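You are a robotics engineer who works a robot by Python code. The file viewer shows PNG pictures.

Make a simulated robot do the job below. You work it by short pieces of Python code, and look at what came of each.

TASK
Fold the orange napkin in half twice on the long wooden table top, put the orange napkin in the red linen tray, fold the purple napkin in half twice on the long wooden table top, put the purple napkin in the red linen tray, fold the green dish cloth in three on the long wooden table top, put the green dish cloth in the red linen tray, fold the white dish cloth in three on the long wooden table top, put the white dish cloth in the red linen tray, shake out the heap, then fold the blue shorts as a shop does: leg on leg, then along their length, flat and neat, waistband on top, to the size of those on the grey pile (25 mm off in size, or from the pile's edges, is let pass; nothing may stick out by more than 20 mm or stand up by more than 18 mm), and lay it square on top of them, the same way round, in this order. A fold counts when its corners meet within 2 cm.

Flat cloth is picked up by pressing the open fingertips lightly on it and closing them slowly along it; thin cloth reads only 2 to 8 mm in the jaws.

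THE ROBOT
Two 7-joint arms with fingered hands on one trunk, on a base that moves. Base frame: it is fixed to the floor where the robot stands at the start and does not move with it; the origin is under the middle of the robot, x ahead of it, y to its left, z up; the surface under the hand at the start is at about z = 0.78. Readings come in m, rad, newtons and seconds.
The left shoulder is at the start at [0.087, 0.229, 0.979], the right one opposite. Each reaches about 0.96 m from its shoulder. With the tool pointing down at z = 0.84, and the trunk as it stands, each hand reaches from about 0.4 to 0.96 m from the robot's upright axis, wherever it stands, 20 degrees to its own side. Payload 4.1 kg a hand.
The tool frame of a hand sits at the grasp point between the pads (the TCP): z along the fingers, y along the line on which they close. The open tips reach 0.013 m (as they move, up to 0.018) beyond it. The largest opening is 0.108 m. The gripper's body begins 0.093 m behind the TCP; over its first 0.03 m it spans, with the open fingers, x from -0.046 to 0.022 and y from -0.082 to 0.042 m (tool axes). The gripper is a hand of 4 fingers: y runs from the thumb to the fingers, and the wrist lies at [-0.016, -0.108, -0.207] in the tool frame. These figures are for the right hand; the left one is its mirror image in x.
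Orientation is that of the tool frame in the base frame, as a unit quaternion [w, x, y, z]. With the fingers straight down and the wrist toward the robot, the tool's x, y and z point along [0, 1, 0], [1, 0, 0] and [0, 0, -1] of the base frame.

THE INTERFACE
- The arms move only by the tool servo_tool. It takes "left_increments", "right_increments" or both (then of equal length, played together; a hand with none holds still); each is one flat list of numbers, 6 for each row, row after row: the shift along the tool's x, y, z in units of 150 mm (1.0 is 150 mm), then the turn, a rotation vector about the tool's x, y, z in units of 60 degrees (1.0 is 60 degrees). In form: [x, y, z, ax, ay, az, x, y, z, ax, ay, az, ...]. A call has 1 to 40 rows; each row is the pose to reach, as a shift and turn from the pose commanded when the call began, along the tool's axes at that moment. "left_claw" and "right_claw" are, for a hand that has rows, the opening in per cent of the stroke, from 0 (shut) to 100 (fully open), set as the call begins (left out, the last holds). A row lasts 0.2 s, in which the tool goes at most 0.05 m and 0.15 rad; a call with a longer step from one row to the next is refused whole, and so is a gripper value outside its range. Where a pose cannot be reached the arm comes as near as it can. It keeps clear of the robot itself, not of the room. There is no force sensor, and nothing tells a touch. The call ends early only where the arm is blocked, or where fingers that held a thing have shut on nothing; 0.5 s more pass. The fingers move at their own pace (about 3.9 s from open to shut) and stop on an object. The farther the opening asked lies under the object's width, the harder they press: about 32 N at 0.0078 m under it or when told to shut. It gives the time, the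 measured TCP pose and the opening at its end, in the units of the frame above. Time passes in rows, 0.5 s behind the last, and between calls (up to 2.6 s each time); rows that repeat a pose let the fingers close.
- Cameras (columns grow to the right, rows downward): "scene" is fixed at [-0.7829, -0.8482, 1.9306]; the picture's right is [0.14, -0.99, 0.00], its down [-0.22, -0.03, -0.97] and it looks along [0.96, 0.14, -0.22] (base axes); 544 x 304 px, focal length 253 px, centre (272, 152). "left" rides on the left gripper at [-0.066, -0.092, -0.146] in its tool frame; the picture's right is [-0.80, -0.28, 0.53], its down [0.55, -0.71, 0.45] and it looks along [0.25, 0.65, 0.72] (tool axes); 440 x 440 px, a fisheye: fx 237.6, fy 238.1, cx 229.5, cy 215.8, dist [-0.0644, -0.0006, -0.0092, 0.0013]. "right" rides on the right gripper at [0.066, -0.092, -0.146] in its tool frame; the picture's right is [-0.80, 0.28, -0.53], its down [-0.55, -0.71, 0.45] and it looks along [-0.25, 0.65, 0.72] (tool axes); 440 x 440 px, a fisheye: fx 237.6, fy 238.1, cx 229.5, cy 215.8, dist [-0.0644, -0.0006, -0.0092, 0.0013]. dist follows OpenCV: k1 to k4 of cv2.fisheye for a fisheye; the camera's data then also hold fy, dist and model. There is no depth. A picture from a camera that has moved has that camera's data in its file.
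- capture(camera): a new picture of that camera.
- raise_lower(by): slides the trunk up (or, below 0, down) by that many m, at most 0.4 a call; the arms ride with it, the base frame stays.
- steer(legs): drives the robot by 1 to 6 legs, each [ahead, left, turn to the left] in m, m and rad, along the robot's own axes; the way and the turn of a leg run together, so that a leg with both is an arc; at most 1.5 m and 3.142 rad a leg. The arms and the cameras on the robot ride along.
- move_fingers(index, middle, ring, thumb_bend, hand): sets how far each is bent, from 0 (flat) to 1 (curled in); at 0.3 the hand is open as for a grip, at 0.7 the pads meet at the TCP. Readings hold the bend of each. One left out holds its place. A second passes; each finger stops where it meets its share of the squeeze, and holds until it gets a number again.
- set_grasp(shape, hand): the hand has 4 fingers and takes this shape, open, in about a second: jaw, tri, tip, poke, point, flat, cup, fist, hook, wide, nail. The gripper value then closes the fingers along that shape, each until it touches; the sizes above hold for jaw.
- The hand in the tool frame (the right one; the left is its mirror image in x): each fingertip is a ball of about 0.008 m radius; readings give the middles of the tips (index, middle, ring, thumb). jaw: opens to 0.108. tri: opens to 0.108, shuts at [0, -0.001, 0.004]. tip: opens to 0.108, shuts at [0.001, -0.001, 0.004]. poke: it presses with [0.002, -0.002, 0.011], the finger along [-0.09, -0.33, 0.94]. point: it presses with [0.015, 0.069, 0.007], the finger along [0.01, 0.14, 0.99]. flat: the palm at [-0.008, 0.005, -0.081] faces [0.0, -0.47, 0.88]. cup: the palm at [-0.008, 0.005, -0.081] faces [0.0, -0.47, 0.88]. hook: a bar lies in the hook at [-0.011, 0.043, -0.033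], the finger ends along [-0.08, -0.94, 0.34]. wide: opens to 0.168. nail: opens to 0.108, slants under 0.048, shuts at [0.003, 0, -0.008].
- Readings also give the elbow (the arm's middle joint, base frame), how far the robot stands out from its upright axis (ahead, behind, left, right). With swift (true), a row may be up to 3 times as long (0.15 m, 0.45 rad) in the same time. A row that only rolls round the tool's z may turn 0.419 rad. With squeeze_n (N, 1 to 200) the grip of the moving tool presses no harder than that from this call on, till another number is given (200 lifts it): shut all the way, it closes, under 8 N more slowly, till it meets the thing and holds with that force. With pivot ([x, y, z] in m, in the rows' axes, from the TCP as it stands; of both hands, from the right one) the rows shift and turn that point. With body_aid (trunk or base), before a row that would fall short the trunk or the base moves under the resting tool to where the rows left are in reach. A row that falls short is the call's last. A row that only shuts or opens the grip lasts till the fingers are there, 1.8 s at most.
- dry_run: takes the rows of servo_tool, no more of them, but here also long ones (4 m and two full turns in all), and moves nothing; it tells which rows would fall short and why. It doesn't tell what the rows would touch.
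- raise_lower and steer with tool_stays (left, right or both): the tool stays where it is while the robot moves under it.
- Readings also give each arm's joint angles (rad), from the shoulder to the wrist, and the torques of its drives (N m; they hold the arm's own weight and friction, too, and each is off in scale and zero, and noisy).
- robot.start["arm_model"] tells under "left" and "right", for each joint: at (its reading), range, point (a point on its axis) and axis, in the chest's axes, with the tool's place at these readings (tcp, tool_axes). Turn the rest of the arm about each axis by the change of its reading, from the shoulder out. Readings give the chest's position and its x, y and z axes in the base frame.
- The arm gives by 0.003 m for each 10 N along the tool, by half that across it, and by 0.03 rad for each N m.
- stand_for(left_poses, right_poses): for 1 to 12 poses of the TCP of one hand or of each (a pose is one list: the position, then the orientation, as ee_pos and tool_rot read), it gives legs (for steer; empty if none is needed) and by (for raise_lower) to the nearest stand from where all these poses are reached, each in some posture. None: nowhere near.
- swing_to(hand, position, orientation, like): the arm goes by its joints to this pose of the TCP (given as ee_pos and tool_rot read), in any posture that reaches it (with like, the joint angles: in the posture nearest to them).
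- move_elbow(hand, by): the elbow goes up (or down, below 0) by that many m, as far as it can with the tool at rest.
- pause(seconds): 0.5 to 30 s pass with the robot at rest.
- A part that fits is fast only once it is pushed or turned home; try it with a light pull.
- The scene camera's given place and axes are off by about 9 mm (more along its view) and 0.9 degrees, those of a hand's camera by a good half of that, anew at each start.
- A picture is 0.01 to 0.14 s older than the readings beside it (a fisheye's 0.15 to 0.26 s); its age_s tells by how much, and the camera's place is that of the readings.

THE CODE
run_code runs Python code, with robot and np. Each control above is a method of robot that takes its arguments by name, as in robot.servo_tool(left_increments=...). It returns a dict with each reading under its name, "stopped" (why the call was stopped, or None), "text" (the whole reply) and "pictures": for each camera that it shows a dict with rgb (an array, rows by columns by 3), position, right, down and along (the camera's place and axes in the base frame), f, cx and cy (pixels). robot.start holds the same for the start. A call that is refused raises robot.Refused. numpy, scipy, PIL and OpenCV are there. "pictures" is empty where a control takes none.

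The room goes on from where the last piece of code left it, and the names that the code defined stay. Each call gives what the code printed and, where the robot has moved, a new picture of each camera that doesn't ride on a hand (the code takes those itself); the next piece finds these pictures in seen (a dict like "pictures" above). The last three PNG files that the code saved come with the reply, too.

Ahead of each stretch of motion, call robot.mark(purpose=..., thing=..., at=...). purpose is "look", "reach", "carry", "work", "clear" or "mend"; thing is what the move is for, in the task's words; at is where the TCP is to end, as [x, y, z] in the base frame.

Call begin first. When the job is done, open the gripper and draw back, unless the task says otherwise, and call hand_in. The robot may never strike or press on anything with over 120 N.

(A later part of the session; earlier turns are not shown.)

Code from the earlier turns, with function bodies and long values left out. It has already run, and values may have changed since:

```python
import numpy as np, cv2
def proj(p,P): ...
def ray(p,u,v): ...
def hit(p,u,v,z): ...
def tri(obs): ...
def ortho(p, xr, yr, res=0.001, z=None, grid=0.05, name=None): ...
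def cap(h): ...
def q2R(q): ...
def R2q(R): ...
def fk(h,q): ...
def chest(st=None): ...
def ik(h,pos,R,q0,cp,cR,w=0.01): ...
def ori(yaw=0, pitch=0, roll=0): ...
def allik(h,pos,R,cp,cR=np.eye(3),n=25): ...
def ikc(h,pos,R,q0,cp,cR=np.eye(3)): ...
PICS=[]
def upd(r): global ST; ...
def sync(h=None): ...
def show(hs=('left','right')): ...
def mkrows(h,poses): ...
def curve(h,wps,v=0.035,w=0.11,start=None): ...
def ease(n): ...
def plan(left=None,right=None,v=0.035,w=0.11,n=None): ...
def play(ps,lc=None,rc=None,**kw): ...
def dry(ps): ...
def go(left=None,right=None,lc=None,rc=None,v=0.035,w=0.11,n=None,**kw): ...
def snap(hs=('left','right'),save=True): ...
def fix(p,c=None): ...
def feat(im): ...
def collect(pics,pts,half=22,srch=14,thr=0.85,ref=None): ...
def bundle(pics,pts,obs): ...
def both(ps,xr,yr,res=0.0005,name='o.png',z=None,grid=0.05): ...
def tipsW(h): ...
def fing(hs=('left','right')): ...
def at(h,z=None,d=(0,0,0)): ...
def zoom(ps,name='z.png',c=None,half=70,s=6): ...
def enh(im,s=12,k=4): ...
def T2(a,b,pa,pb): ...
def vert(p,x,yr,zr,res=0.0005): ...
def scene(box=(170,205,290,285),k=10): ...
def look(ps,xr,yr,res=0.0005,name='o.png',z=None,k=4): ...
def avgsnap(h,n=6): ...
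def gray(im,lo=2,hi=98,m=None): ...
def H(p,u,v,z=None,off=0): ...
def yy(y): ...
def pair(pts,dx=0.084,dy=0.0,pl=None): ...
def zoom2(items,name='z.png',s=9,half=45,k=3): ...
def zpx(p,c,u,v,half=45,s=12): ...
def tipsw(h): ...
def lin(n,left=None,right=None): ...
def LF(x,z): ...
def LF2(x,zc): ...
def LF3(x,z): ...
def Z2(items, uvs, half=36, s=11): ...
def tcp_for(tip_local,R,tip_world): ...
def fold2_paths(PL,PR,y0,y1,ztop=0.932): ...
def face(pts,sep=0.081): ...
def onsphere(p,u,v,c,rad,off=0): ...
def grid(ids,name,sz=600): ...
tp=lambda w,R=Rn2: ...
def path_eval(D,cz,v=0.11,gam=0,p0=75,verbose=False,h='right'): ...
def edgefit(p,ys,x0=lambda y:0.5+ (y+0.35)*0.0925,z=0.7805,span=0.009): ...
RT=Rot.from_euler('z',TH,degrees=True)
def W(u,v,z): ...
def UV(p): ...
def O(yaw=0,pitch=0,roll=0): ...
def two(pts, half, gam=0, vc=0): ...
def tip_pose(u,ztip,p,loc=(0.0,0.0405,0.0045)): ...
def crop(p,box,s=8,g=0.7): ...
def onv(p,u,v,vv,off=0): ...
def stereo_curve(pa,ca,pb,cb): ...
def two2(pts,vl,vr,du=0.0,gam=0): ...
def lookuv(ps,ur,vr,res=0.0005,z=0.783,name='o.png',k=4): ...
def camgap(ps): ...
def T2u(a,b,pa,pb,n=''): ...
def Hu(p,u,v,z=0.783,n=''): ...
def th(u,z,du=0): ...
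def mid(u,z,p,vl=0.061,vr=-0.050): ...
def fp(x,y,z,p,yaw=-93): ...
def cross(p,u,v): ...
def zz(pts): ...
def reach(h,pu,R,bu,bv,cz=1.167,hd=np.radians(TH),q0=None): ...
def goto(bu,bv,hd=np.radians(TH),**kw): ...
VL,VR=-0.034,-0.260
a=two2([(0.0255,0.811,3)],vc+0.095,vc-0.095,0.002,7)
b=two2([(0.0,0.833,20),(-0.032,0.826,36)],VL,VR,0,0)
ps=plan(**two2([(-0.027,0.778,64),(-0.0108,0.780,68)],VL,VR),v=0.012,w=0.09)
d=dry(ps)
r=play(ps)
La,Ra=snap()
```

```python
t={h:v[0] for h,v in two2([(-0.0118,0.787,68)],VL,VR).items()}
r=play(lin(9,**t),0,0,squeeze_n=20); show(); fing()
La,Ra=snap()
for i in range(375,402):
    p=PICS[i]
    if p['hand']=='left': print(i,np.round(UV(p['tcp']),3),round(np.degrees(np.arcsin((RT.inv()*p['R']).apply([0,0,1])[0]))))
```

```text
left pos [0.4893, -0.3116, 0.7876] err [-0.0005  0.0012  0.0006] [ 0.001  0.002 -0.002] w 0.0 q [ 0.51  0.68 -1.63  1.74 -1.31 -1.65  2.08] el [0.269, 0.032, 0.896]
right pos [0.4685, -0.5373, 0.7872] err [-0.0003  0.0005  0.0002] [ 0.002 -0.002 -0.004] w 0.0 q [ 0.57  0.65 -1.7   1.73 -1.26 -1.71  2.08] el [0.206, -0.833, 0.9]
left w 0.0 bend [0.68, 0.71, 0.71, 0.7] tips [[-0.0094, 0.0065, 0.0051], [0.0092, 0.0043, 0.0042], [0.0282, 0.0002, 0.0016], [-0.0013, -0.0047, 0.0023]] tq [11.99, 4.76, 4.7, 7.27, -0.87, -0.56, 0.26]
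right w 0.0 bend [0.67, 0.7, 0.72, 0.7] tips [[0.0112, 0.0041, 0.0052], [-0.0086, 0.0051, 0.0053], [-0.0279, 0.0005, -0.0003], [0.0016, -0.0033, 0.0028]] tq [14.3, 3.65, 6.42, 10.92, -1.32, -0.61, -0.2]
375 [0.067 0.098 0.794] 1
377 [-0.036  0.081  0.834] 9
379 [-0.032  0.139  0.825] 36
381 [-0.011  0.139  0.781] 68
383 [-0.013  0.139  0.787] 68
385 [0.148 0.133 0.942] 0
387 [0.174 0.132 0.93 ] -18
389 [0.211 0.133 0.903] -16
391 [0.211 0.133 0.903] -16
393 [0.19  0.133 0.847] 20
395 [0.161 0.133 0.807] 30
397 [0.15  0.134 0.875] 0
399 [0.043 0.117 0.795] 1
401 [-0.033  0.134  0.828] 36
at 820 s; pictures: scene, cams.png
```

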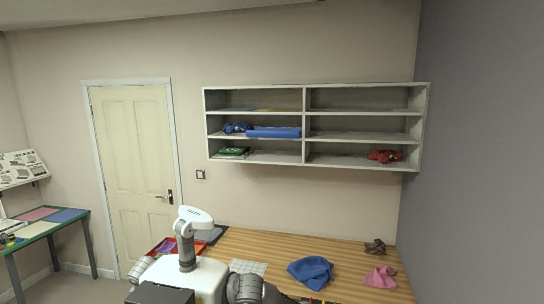

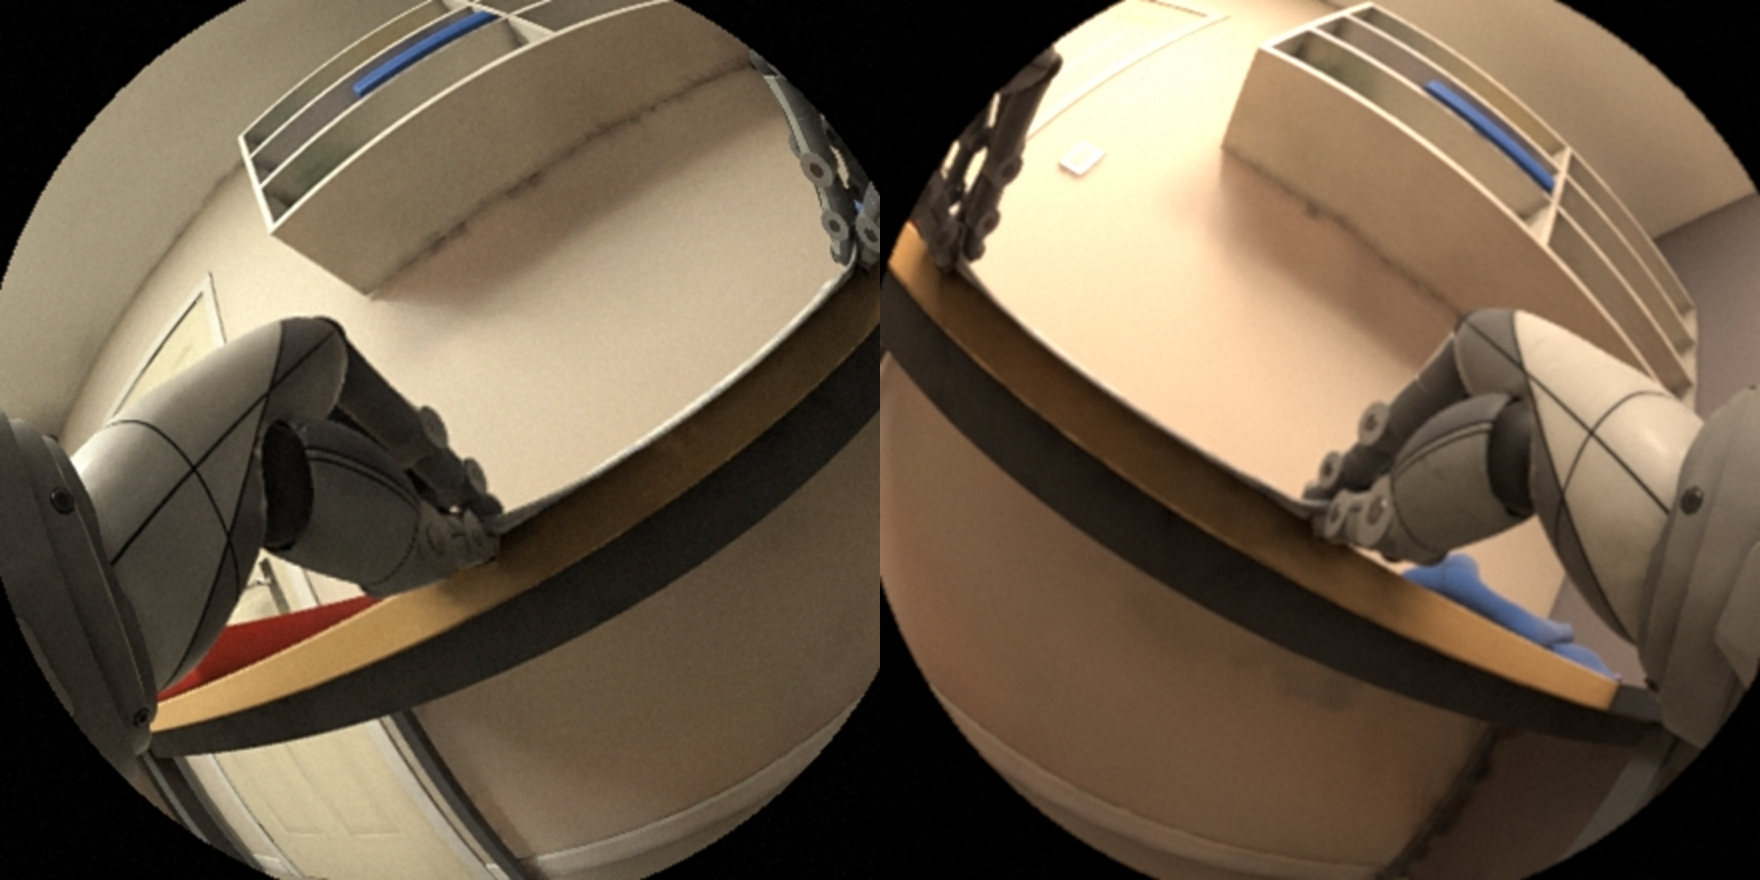

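```python
DU=0.0
robot.mark(purpose='work',thing='white dish cloth',at=list(W(0.161,VL,0.807)))
ps=plan(**zz([(-0.003,0.811,60,0),(0.038,0.853,38,0),(0.095,0.906,15,0),(0.148,0.945,-2,0),(0.181,0.932,-14,0),(0.212,0.905,-16,0)]),v=0.018,w=0.09)
print(len(ps['left']),camgap(ps)); d=dry(ps)
if 'every row is in reach' in d['text']:
    r=play(ps); show()
    La,Ra=snap(); lookuv([La,Ra],(0.05,0.32),(-0.35,0.05),0.0005,z=0.786)
```

```text
21 0.09399999999999978
every row is in reach
left fingertips at the last pose, as now bent (base frame): [[0.717, -0.343, 0.898], [0.717, -0.325, 0.9], [0.715, -0.305, 0.904], [0.707, -0.335, 0.904]]
right fingertips at the last pose, as now bent (base frame): [[0.695, -0.547, 0.899], [0.694, -0.567, 0.899], [0.689, -0.586, 0.905], [0.688, -0.556, 0.903]]
left pos [0.7124, -0.3335, 0.9048] err [-0.0002  0.0001 -0.0002] [ 0.001 -0.004 -0.003] w 0.0 q [ 1.2   0.66 -1.06  1.54  1.02 -1.46  1.06] el [0.442, -0.05, 1.098]
right pos [0.6917, -0.5582, 0.9049] err [ 0.0001  0.0004 -0.0001] [-0.    -0.002  0.   ] w 0.0 q [ 1.24  0.66 -1.13  1.53  1.05 -1.42  1.09] el [0.377, -0.792, 1.112]
at 825 s; pictures: scene, cams.png, o.png
```

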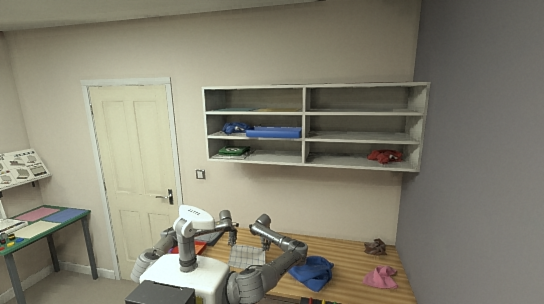

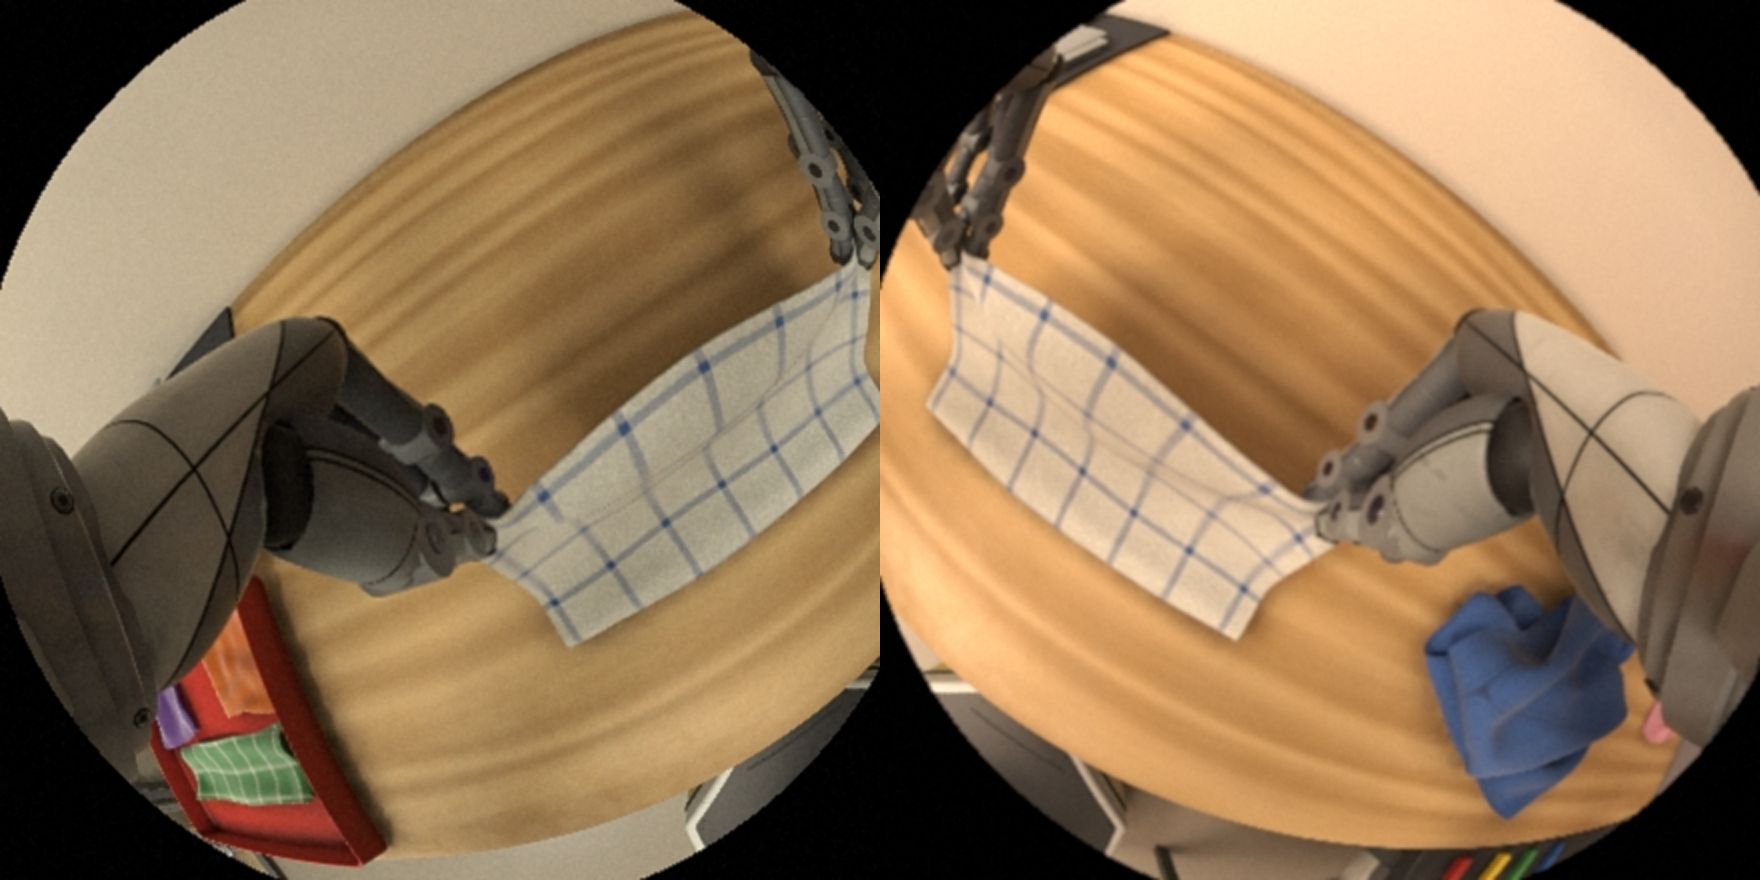

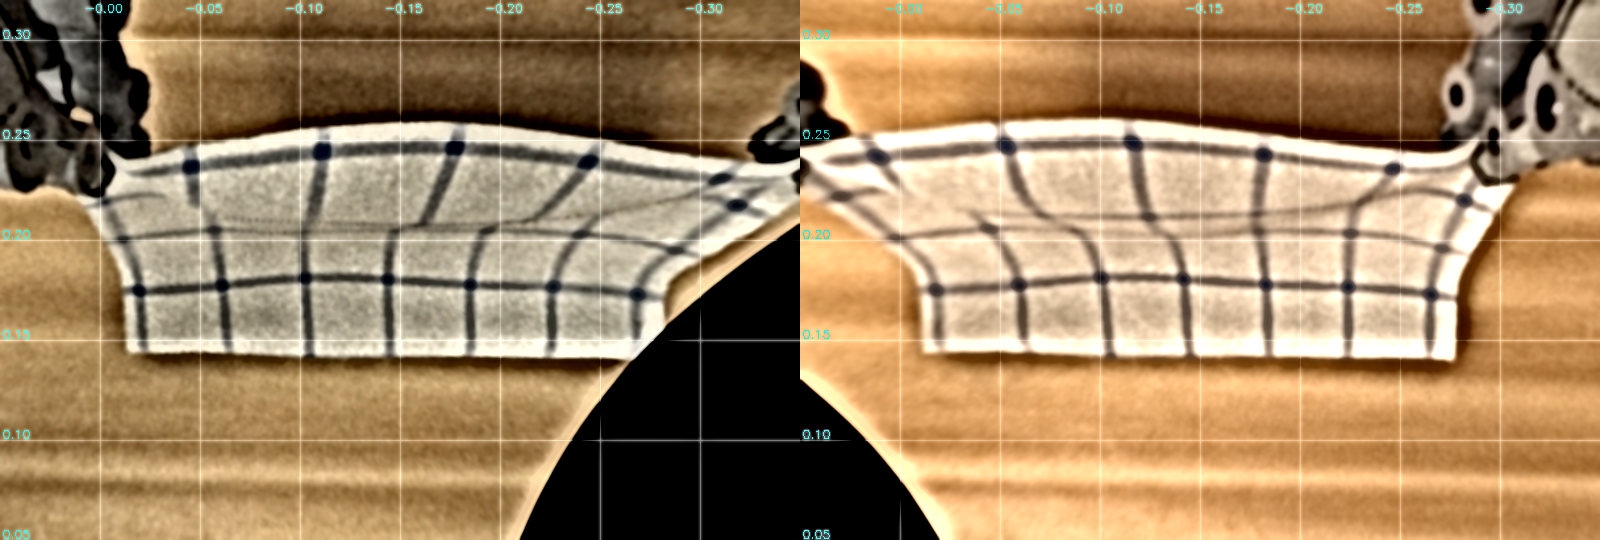

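```python
ps=plan(**zz([(0.235,0.904,-16,0.001)]),v=0.010,w=0.09)
r=play(ps); show()
La,Ra=snap(); lookuv([La,Ra],(0.05,0.32),(-0.35,0.05),0.0005,z=0.786)
```

```text
left pos [0.7356, -0.3345, 0.9037] err [-0.      0.0002 -0.0003] [-0.002 -0.001 -0.002] w 0.0 q [ 1.22  0.62 -1.06  1.42  1.03 -1.43  1.  ] el [0.448, -0.067, 1.102]
right pos [0.7146, -0.5591, 0.9046] err [0.     0.0006 0.0006] [-0.    -0.005  0.   ] w 0.0 q [ 1.26  0.62 -1.13  1.42  1.06 -1.4   1.03] el [0.385, -0.775, 1.114]
at 827 s; pictures: scene, cams.png, o.png
```

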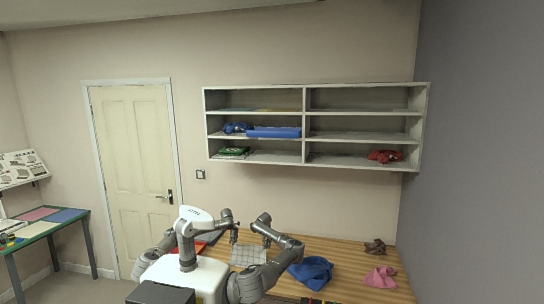

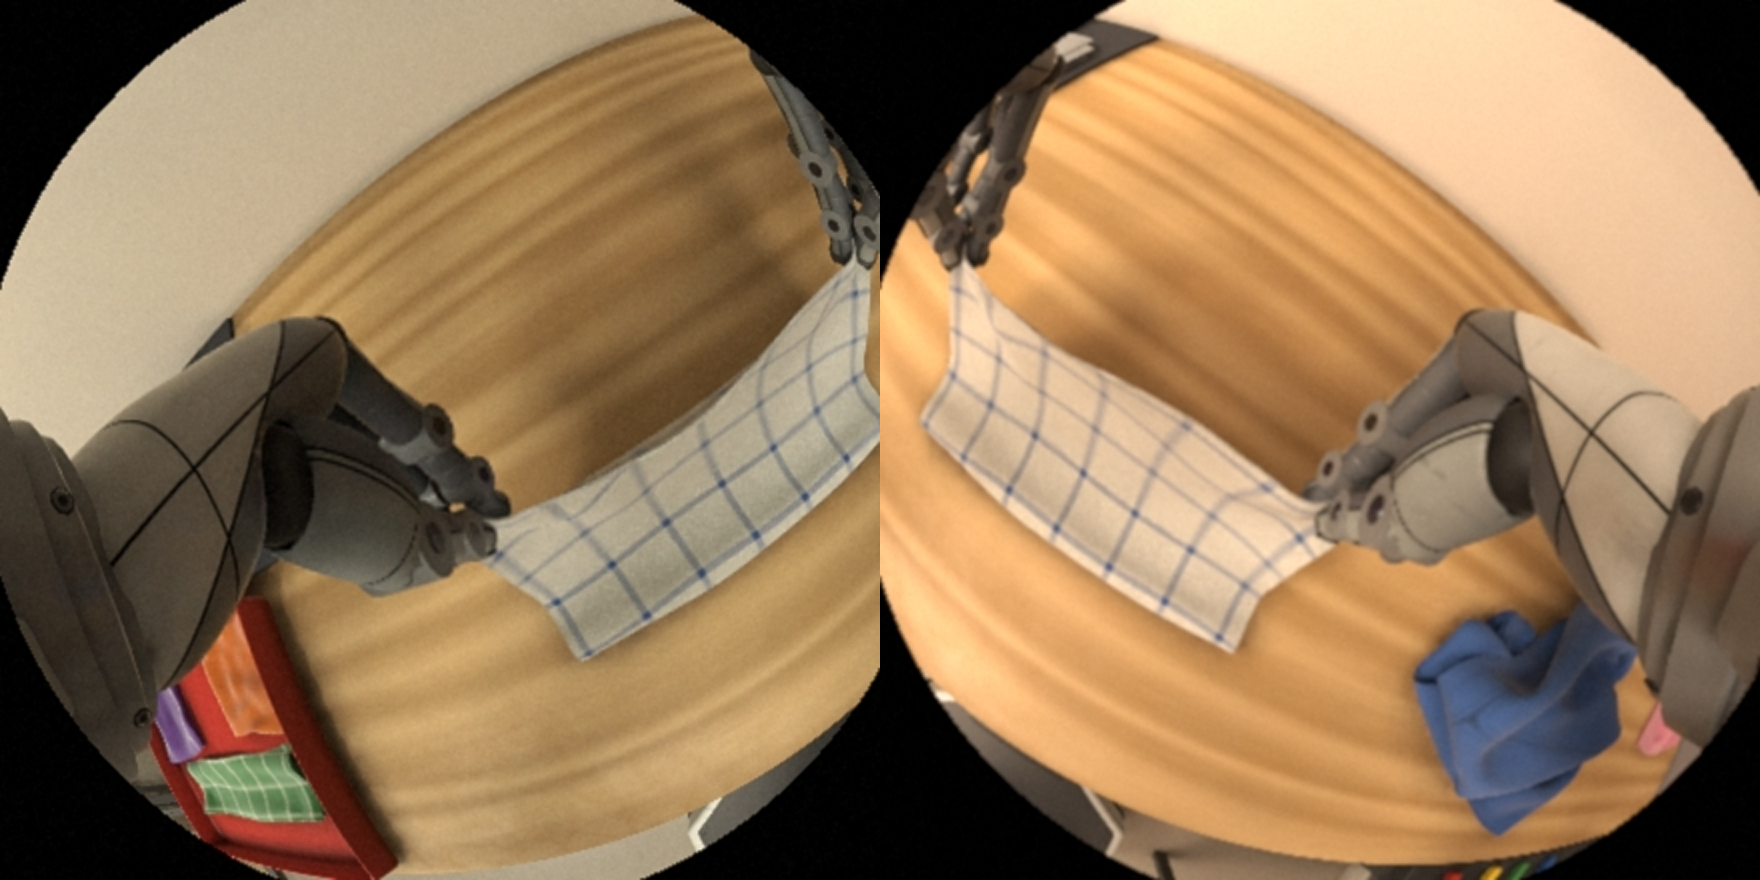

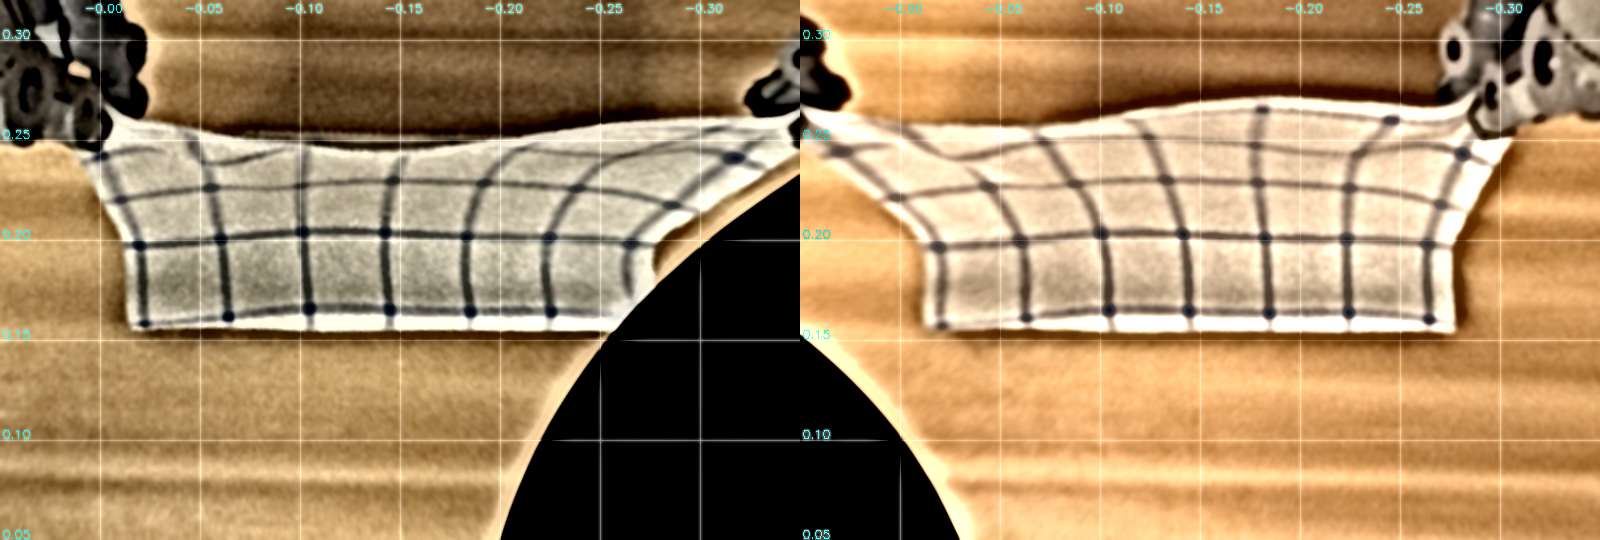

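```python
VL,VR=-0.032,-0.260
ps=plan(**zz([(0.236,0.888,-3,0),(0.214,0.875,11,0),(0.188,0.853,22,0)]),v=0.010,w=0.07)
print(len(ps['left']),camgap(ps)); d=dry(ps)
if 'every row is in reach' in d['text']:
    r=play(ps); show()
    La,Ra=snap(); lookuv([La,Ra],(0.05,0.32),(-0.35,0.05),0.0005,z=0.786)
```

```text
12 0.09434270427781215
every row is in reach
left fingertips at the last pose, as now bent (base frame): [[0.695, -0.342, 0.851], [0.696, -0.321, 0.851], [0.692, -0.301, 0.852], [0.688, -0.331, 0.849]]
right fingertips at the last pose, as now bent (base frame): [[0.675, -0.544, 0.85], [0.673, -0.565, 0.85], [0.665, -0.584, 0.853], [0.667, -0.554, 0.85]]
left pos [0.6889, -0.3288, 0.8529] err [-0.      0.0006 -0.0001] [ 0.004 -0.001 -0.001] w 0.0 q [ 0.86  0.74 -1.21  1.86  0.02 -1.25  1.49] el [0.376, 0.015, 1.0]
right pos [0.6679, -0.5555, 0.8529] err [ 0.0002  0.0009 -0.0001] [-0.    -0.002 -0.002] w 0.0 q [ 0.91  0.73 -1.26  1.86  0.03 -1.26  1.54] el [0.306, -0.841, 1.01]
at 830 s; pictures: scene, cams.png, o.png
```

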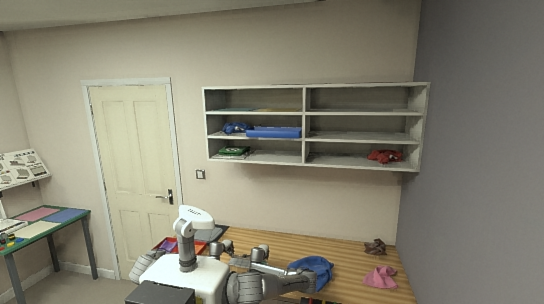

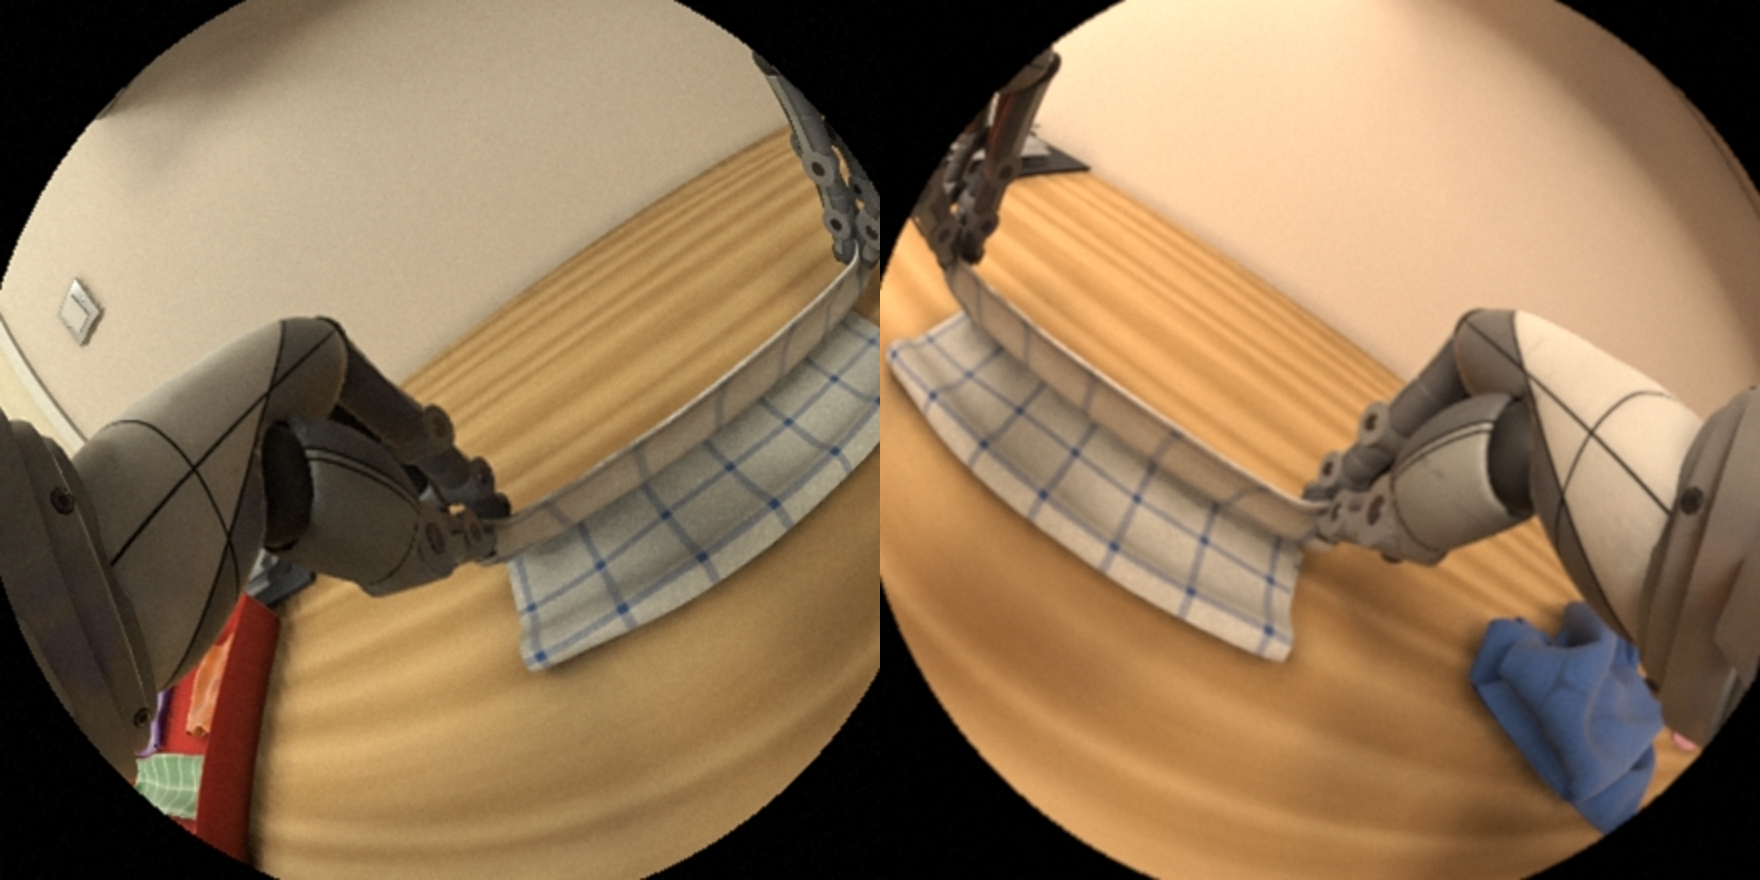

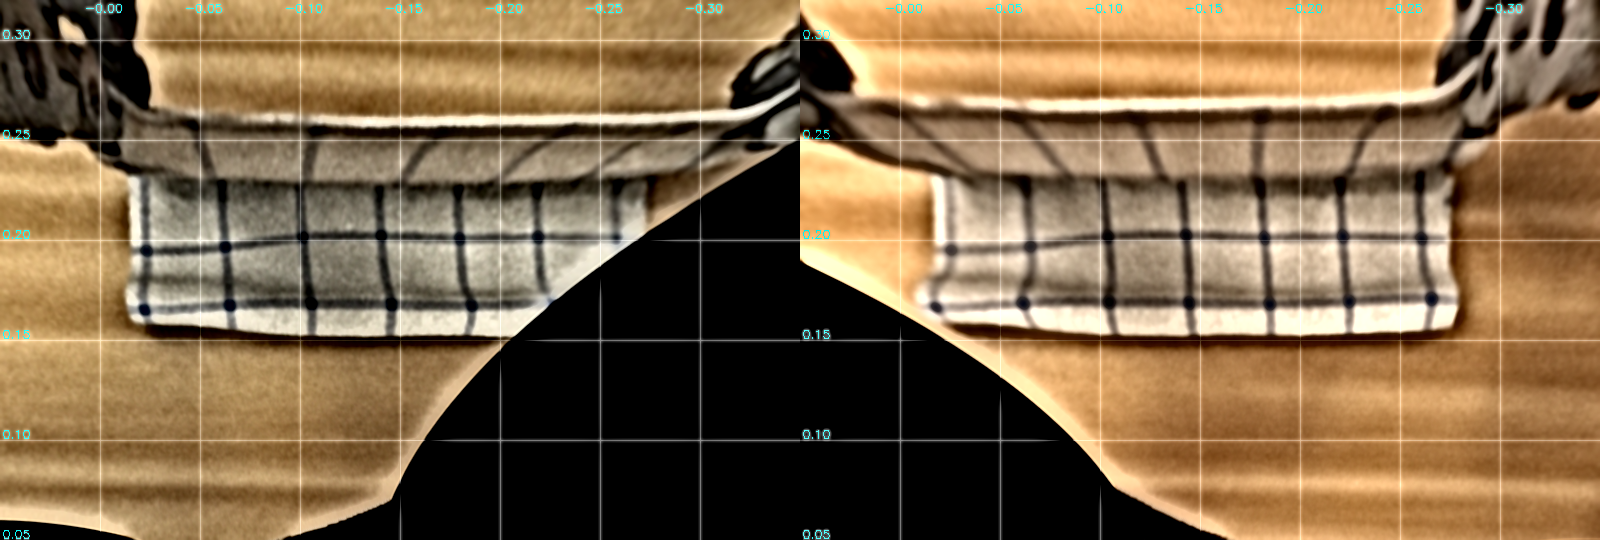

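```python
ps=plan(**zz([(0.172,0.833,28,0),(0.159,0.807,30,0)]),v=0.009,w=0.07)
d=dry(ps); assert 'every row is in reach' in d['text']
r=play(ps); A=snap(save=False)
robot.mark(purpose='clear',thing='white dish cloth',at=list(W(0.150,VL,0.87)))
ps=lin(5,**{h:v[0] for h,v in zz([(0.147,0.807,14,0)]).items()})
r=play(ps,25,25)
ps=plan(**zz([(0.129,0.806,8,0),(0.122,0.822,4,0),(0.155,0.868,0,0)]),v=0.012,w=0.07)
d=dry(ps)
if 'every row is in reach' in d['text']:
    r=play(ps); show()
    La,Ra=snap(); lookuv([La,Ra],(0.05,0.32),(-0.35,0.05),0.0005,z=0.788)
```

```text
every row is in reach
left fingertips at the last pose, as now bent (base frame): [[0.666, -0.339, 0.805], [0.666, -0.318, 0.806], [0.663, -0.299, 0.806], [0.659, -0.328, 0.803]]
right fingertips at the last pose, as now bent (base frame): [[0.646, -0.543, 0.805], [0.645, -0.563, 0.805], [0.636, -0.581, 0.807], [0.639, -0.551, 0.804]]
every row is in reach
left fingertips at the last pose, as now bent (base frame): [[0.676, -0.336, 0.864], [0.678, -0.318, 0.864], [0.681, -0.3, 0.868], [0.634, -0.323, 0.865]]
right fingertips at the last pose, as now bent (base frame): [[0.656, -0.546, 0.864], [0.654, -0.565, 0.864], [0.654, -0.583, 0.868], [0.613, -0.552, 0.865]]
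left pos [0.6564, -0.325, 0.8682] err [0.0004 0.0013 0.0002] [-0.    -0.003 -0.002] w 0.0289 q [ 0.99  0.76 -1.13  1.92  0.58 -1.41  1.33] el [0.402, 0.01, 1.045]
right pos [0.6351, -0.5527, 0.8687] err [0.0003 0.0006 0.0007] [-0.003 -0.003 -0.002] w 0.0272 q [ 1.04  0.76 -1.18  1.92  0.59 -1.4   1.38] el [0.33, -0.84, 1.057]
at 836 s; pictures: scene, cams.png, o.png
```

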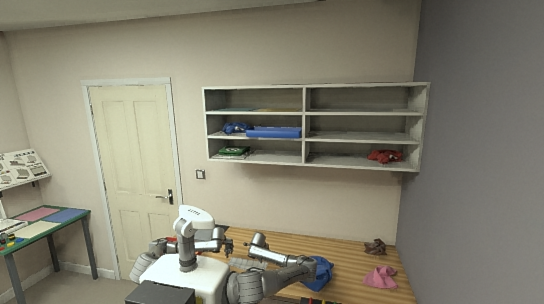

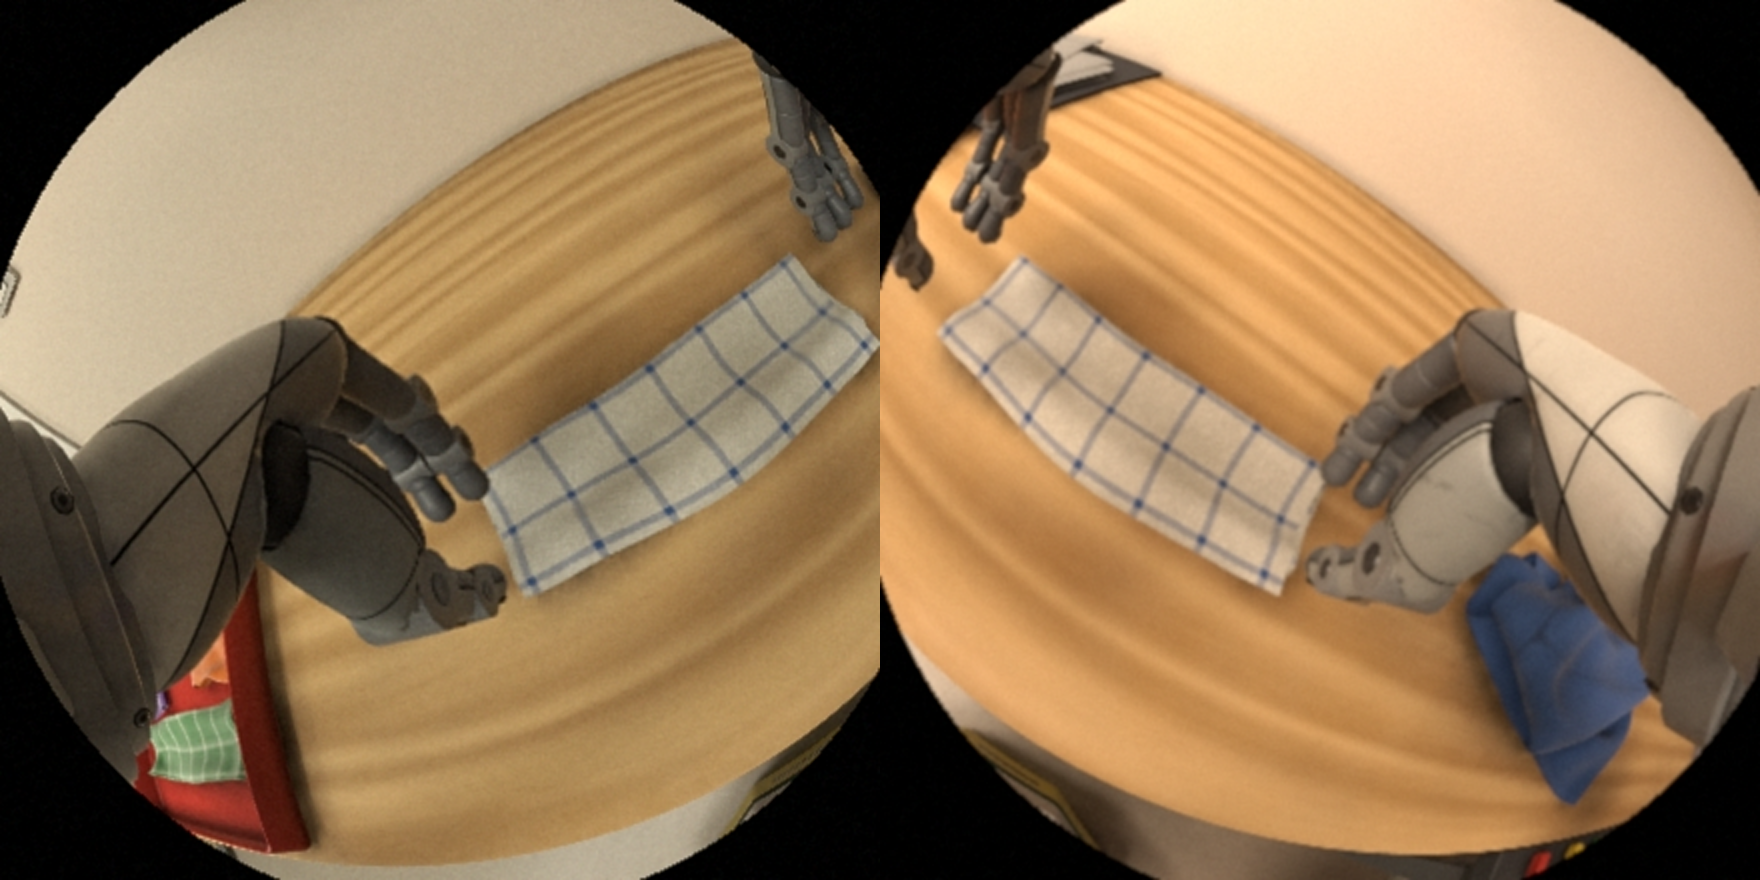

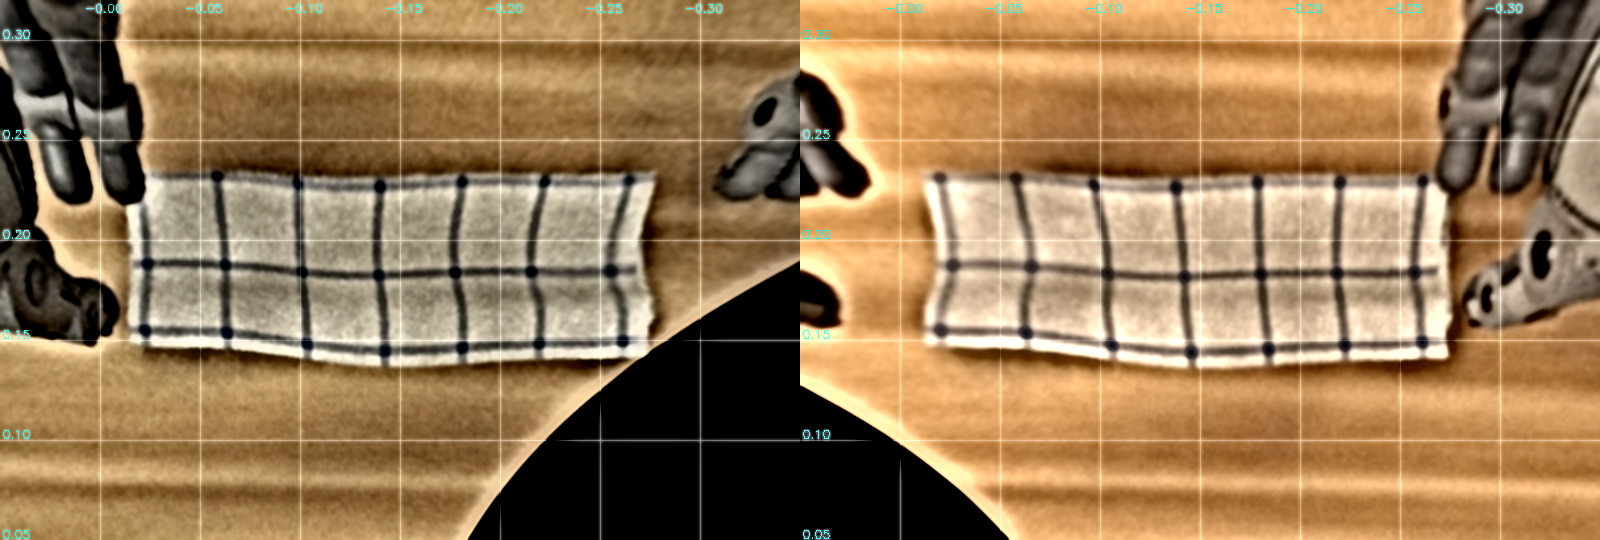

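```python
La,Ra=avgsnap('left'),avgsnap('right')
T2u(La,Ra,(527,597),(938,332),'top corner L'); T2u(La,Ra,(879,341),(1280,596),'top corner R')
T2u(La,Ra,(739,480),(1074,472),'top mid')
zoom2([(La,W(0.18,-0.02,0.787)),(Ra,W(0.18,-0.27,0.787))],s=10,half=42)
lookuv(A,(0.05,0.32),(-0.35,0.05),0.0005,z=0.786)
```

```text
top corner L [ 0.1466 -0.0185  0.7933] 0.0004
top corner R [ 0.1438 -0.2754  0.7851] 0.0008
top mid [ 0.1424 -0.1444  0.7784] 0.0001
at 836 s; pictures: z.png, o.png
```

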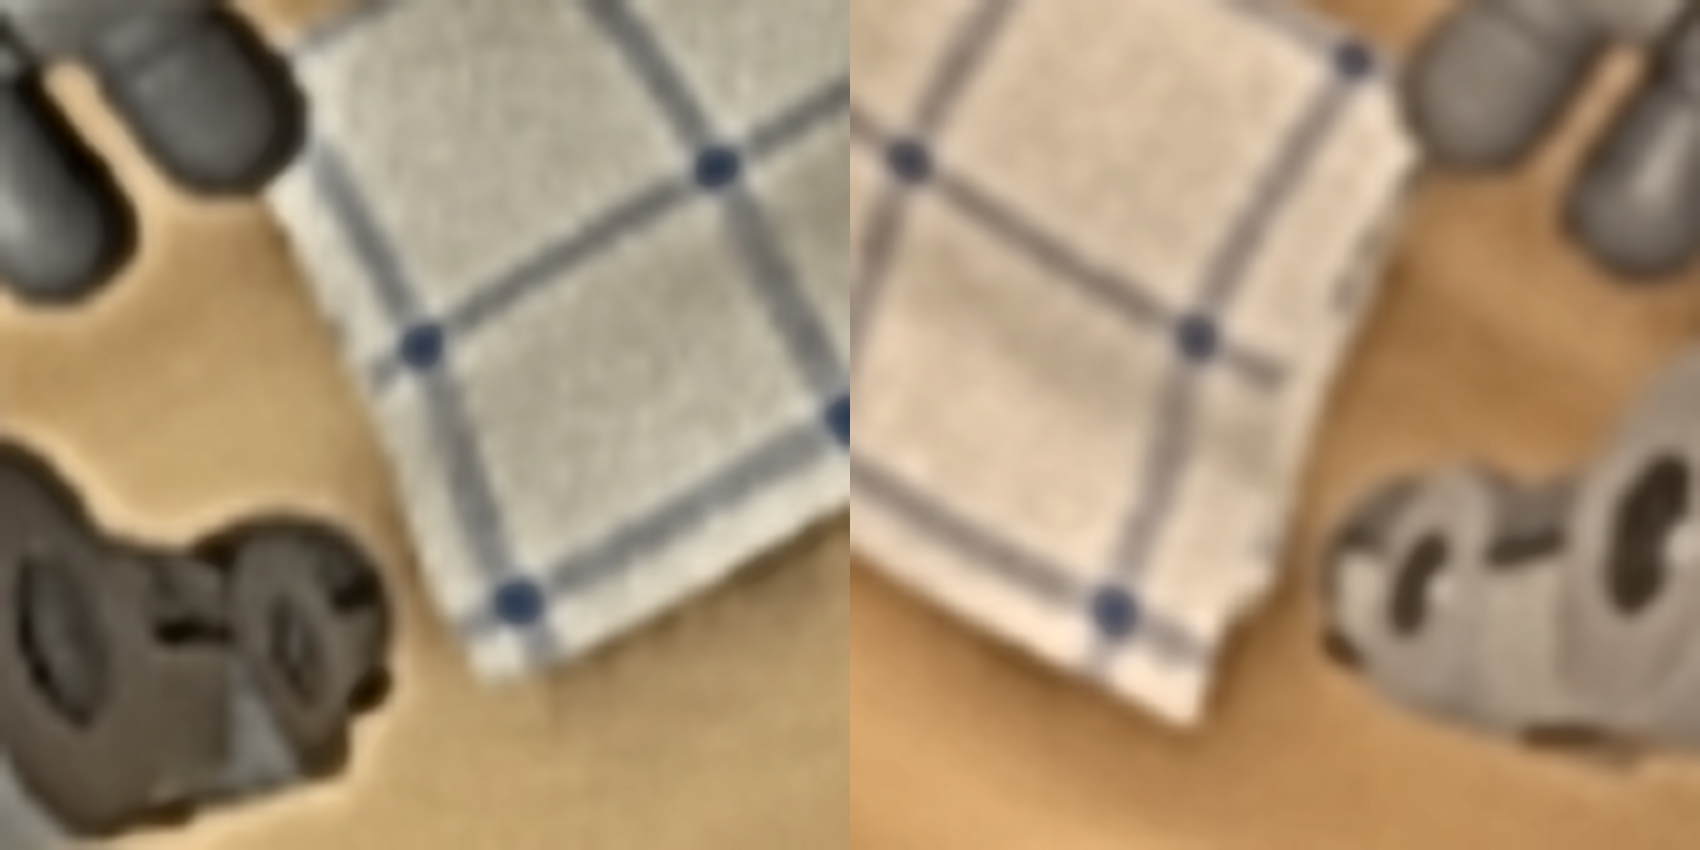

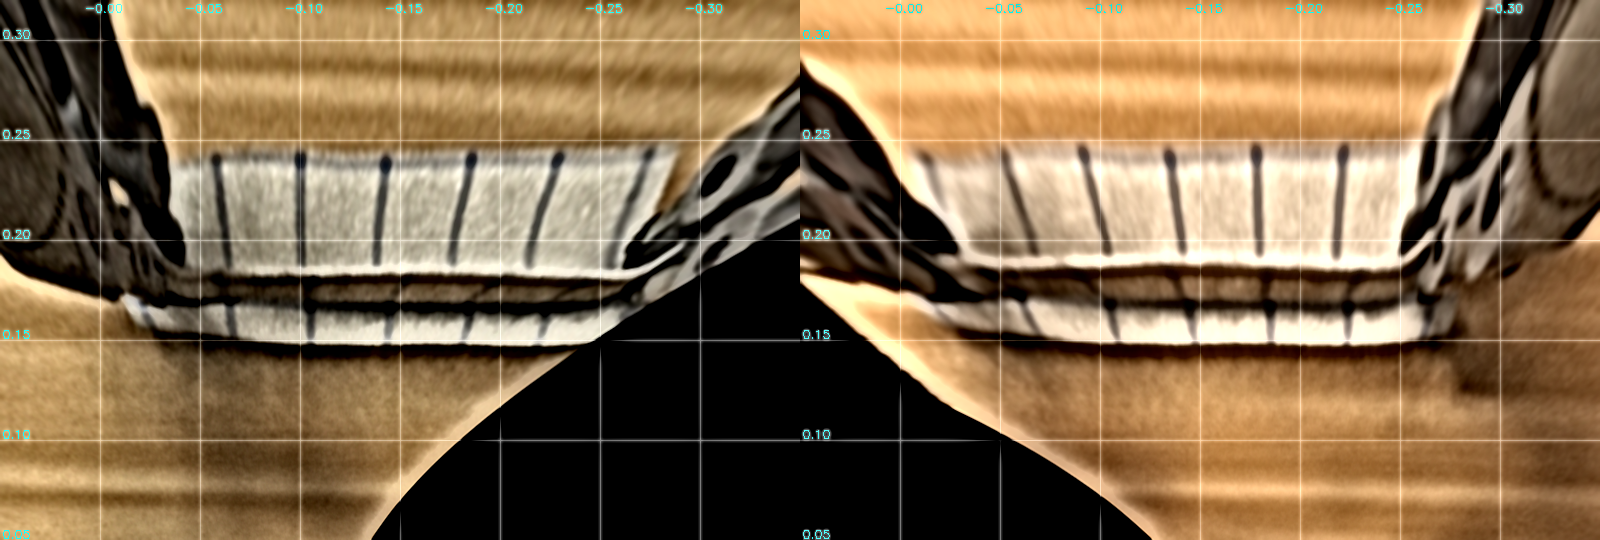

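```python
vc=-0.146
robot.mark(purpose='reach',thing='white dish cloth',at=list(W(0.199,vc+0.095,0.792)))
ps=plan(**two([(0.188,0.833,0.8),(0.199,0.806,0.8),(0.199,0.7922,0.8)],0.095,7,vc),v=0.018,w=0.07)
print(camgap(ps)); d=dry(ps)
assert 'every row is in reach' in d['text']
r=play(ps,33,33); show()
vc2=-0.096
robot.mark(purpose='carry',thing='white dish cloth',at=list(W(0.028,vc2+0.095,0.792)))
ps=plan(**two([(0.10,0.7922,0.8,-0.107),(0.0275,0.7922,0.8,vc2)],0.095,7,vc),v=0.018,w=0.07)
d=dry(ps)
assert 'every row is in reach' in d['text']
r=play(ps); show()
La,Ra=snap(); lookuv([La,Ra],(-0.08,0.19),(-0.30,0.10),0.0005,z=0.785)
```

```text
0.0883517630209472
every row is in reach
left fingertips at the last pose, as now bent (base frame): [[0.718, -0.359, 0.79], [0.72, -0.342, 0.787], [0.723, -0.323, 0.789], [0.676, -0.346, 0.789]]
right fingertips at the last pose, as now bent (base frame): [[0.702, -0.53, 0.79], [0.7, -0.549, 0.788], [0.7, -0.568, 0.789], [0.658, -0.536, 0.789]]
left pos [0.6982, -0.3487, 0.7953] err [0.0001 0.0006 0.0031] [-0.001 -0.005 -0.002] w 0.0367 q [ 0.91  0.66 -1.14  1.66  0.5  -1.14  1.31] el [0.394, -0.016, 1.003]
right pos [0.6812, -0.5378, 0.7956] err [0.0008 0.0007 0.0034] [-0.003 -0.006  0.001] w 0.0347 q [ 0.96  0.65 -1.2   1.65  0.51 -1.13  1.36] el [0.327, -0.814, 1.013]
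every row is in reach
left fingertips at the last pose, as now bent (base frame): [[0.556, -0.295, 0.79], [0.558, -0.276, 0.787], [0.561, -0.258, 0.789], [0.506, -0.279, 0.789]]
right fingertips at the last pose, as now bent (base frame): [[0.54, -0.465, 0.79], [0.538, -0.484, 0.787], [0.537, -0.502, 0.789], [0.488, -0.471, 0.788]]
left pos [0.5328, -0.283, 0.7954] err [0.0008 0.0006 0.0032] [-0.002 -0.003 -0.002] w 0.0367 q [ 0.65  0.91 -1.15  2.23  0.29 -1.33  1.49] el [0.309, 0.089, 0.986]
right pos [0.5156, -0.4715, 0.7957] err [0.0013 0.0012 0.0035] [-0.002 -0.01   0.001] w 0.035 q [ 0.8   0.65 -1.28  2.13  0.26 -1.5   1.62] el [0.288, -0.822, 0.965]
at 841 s; pictures: scene, cams.png, o.png
```

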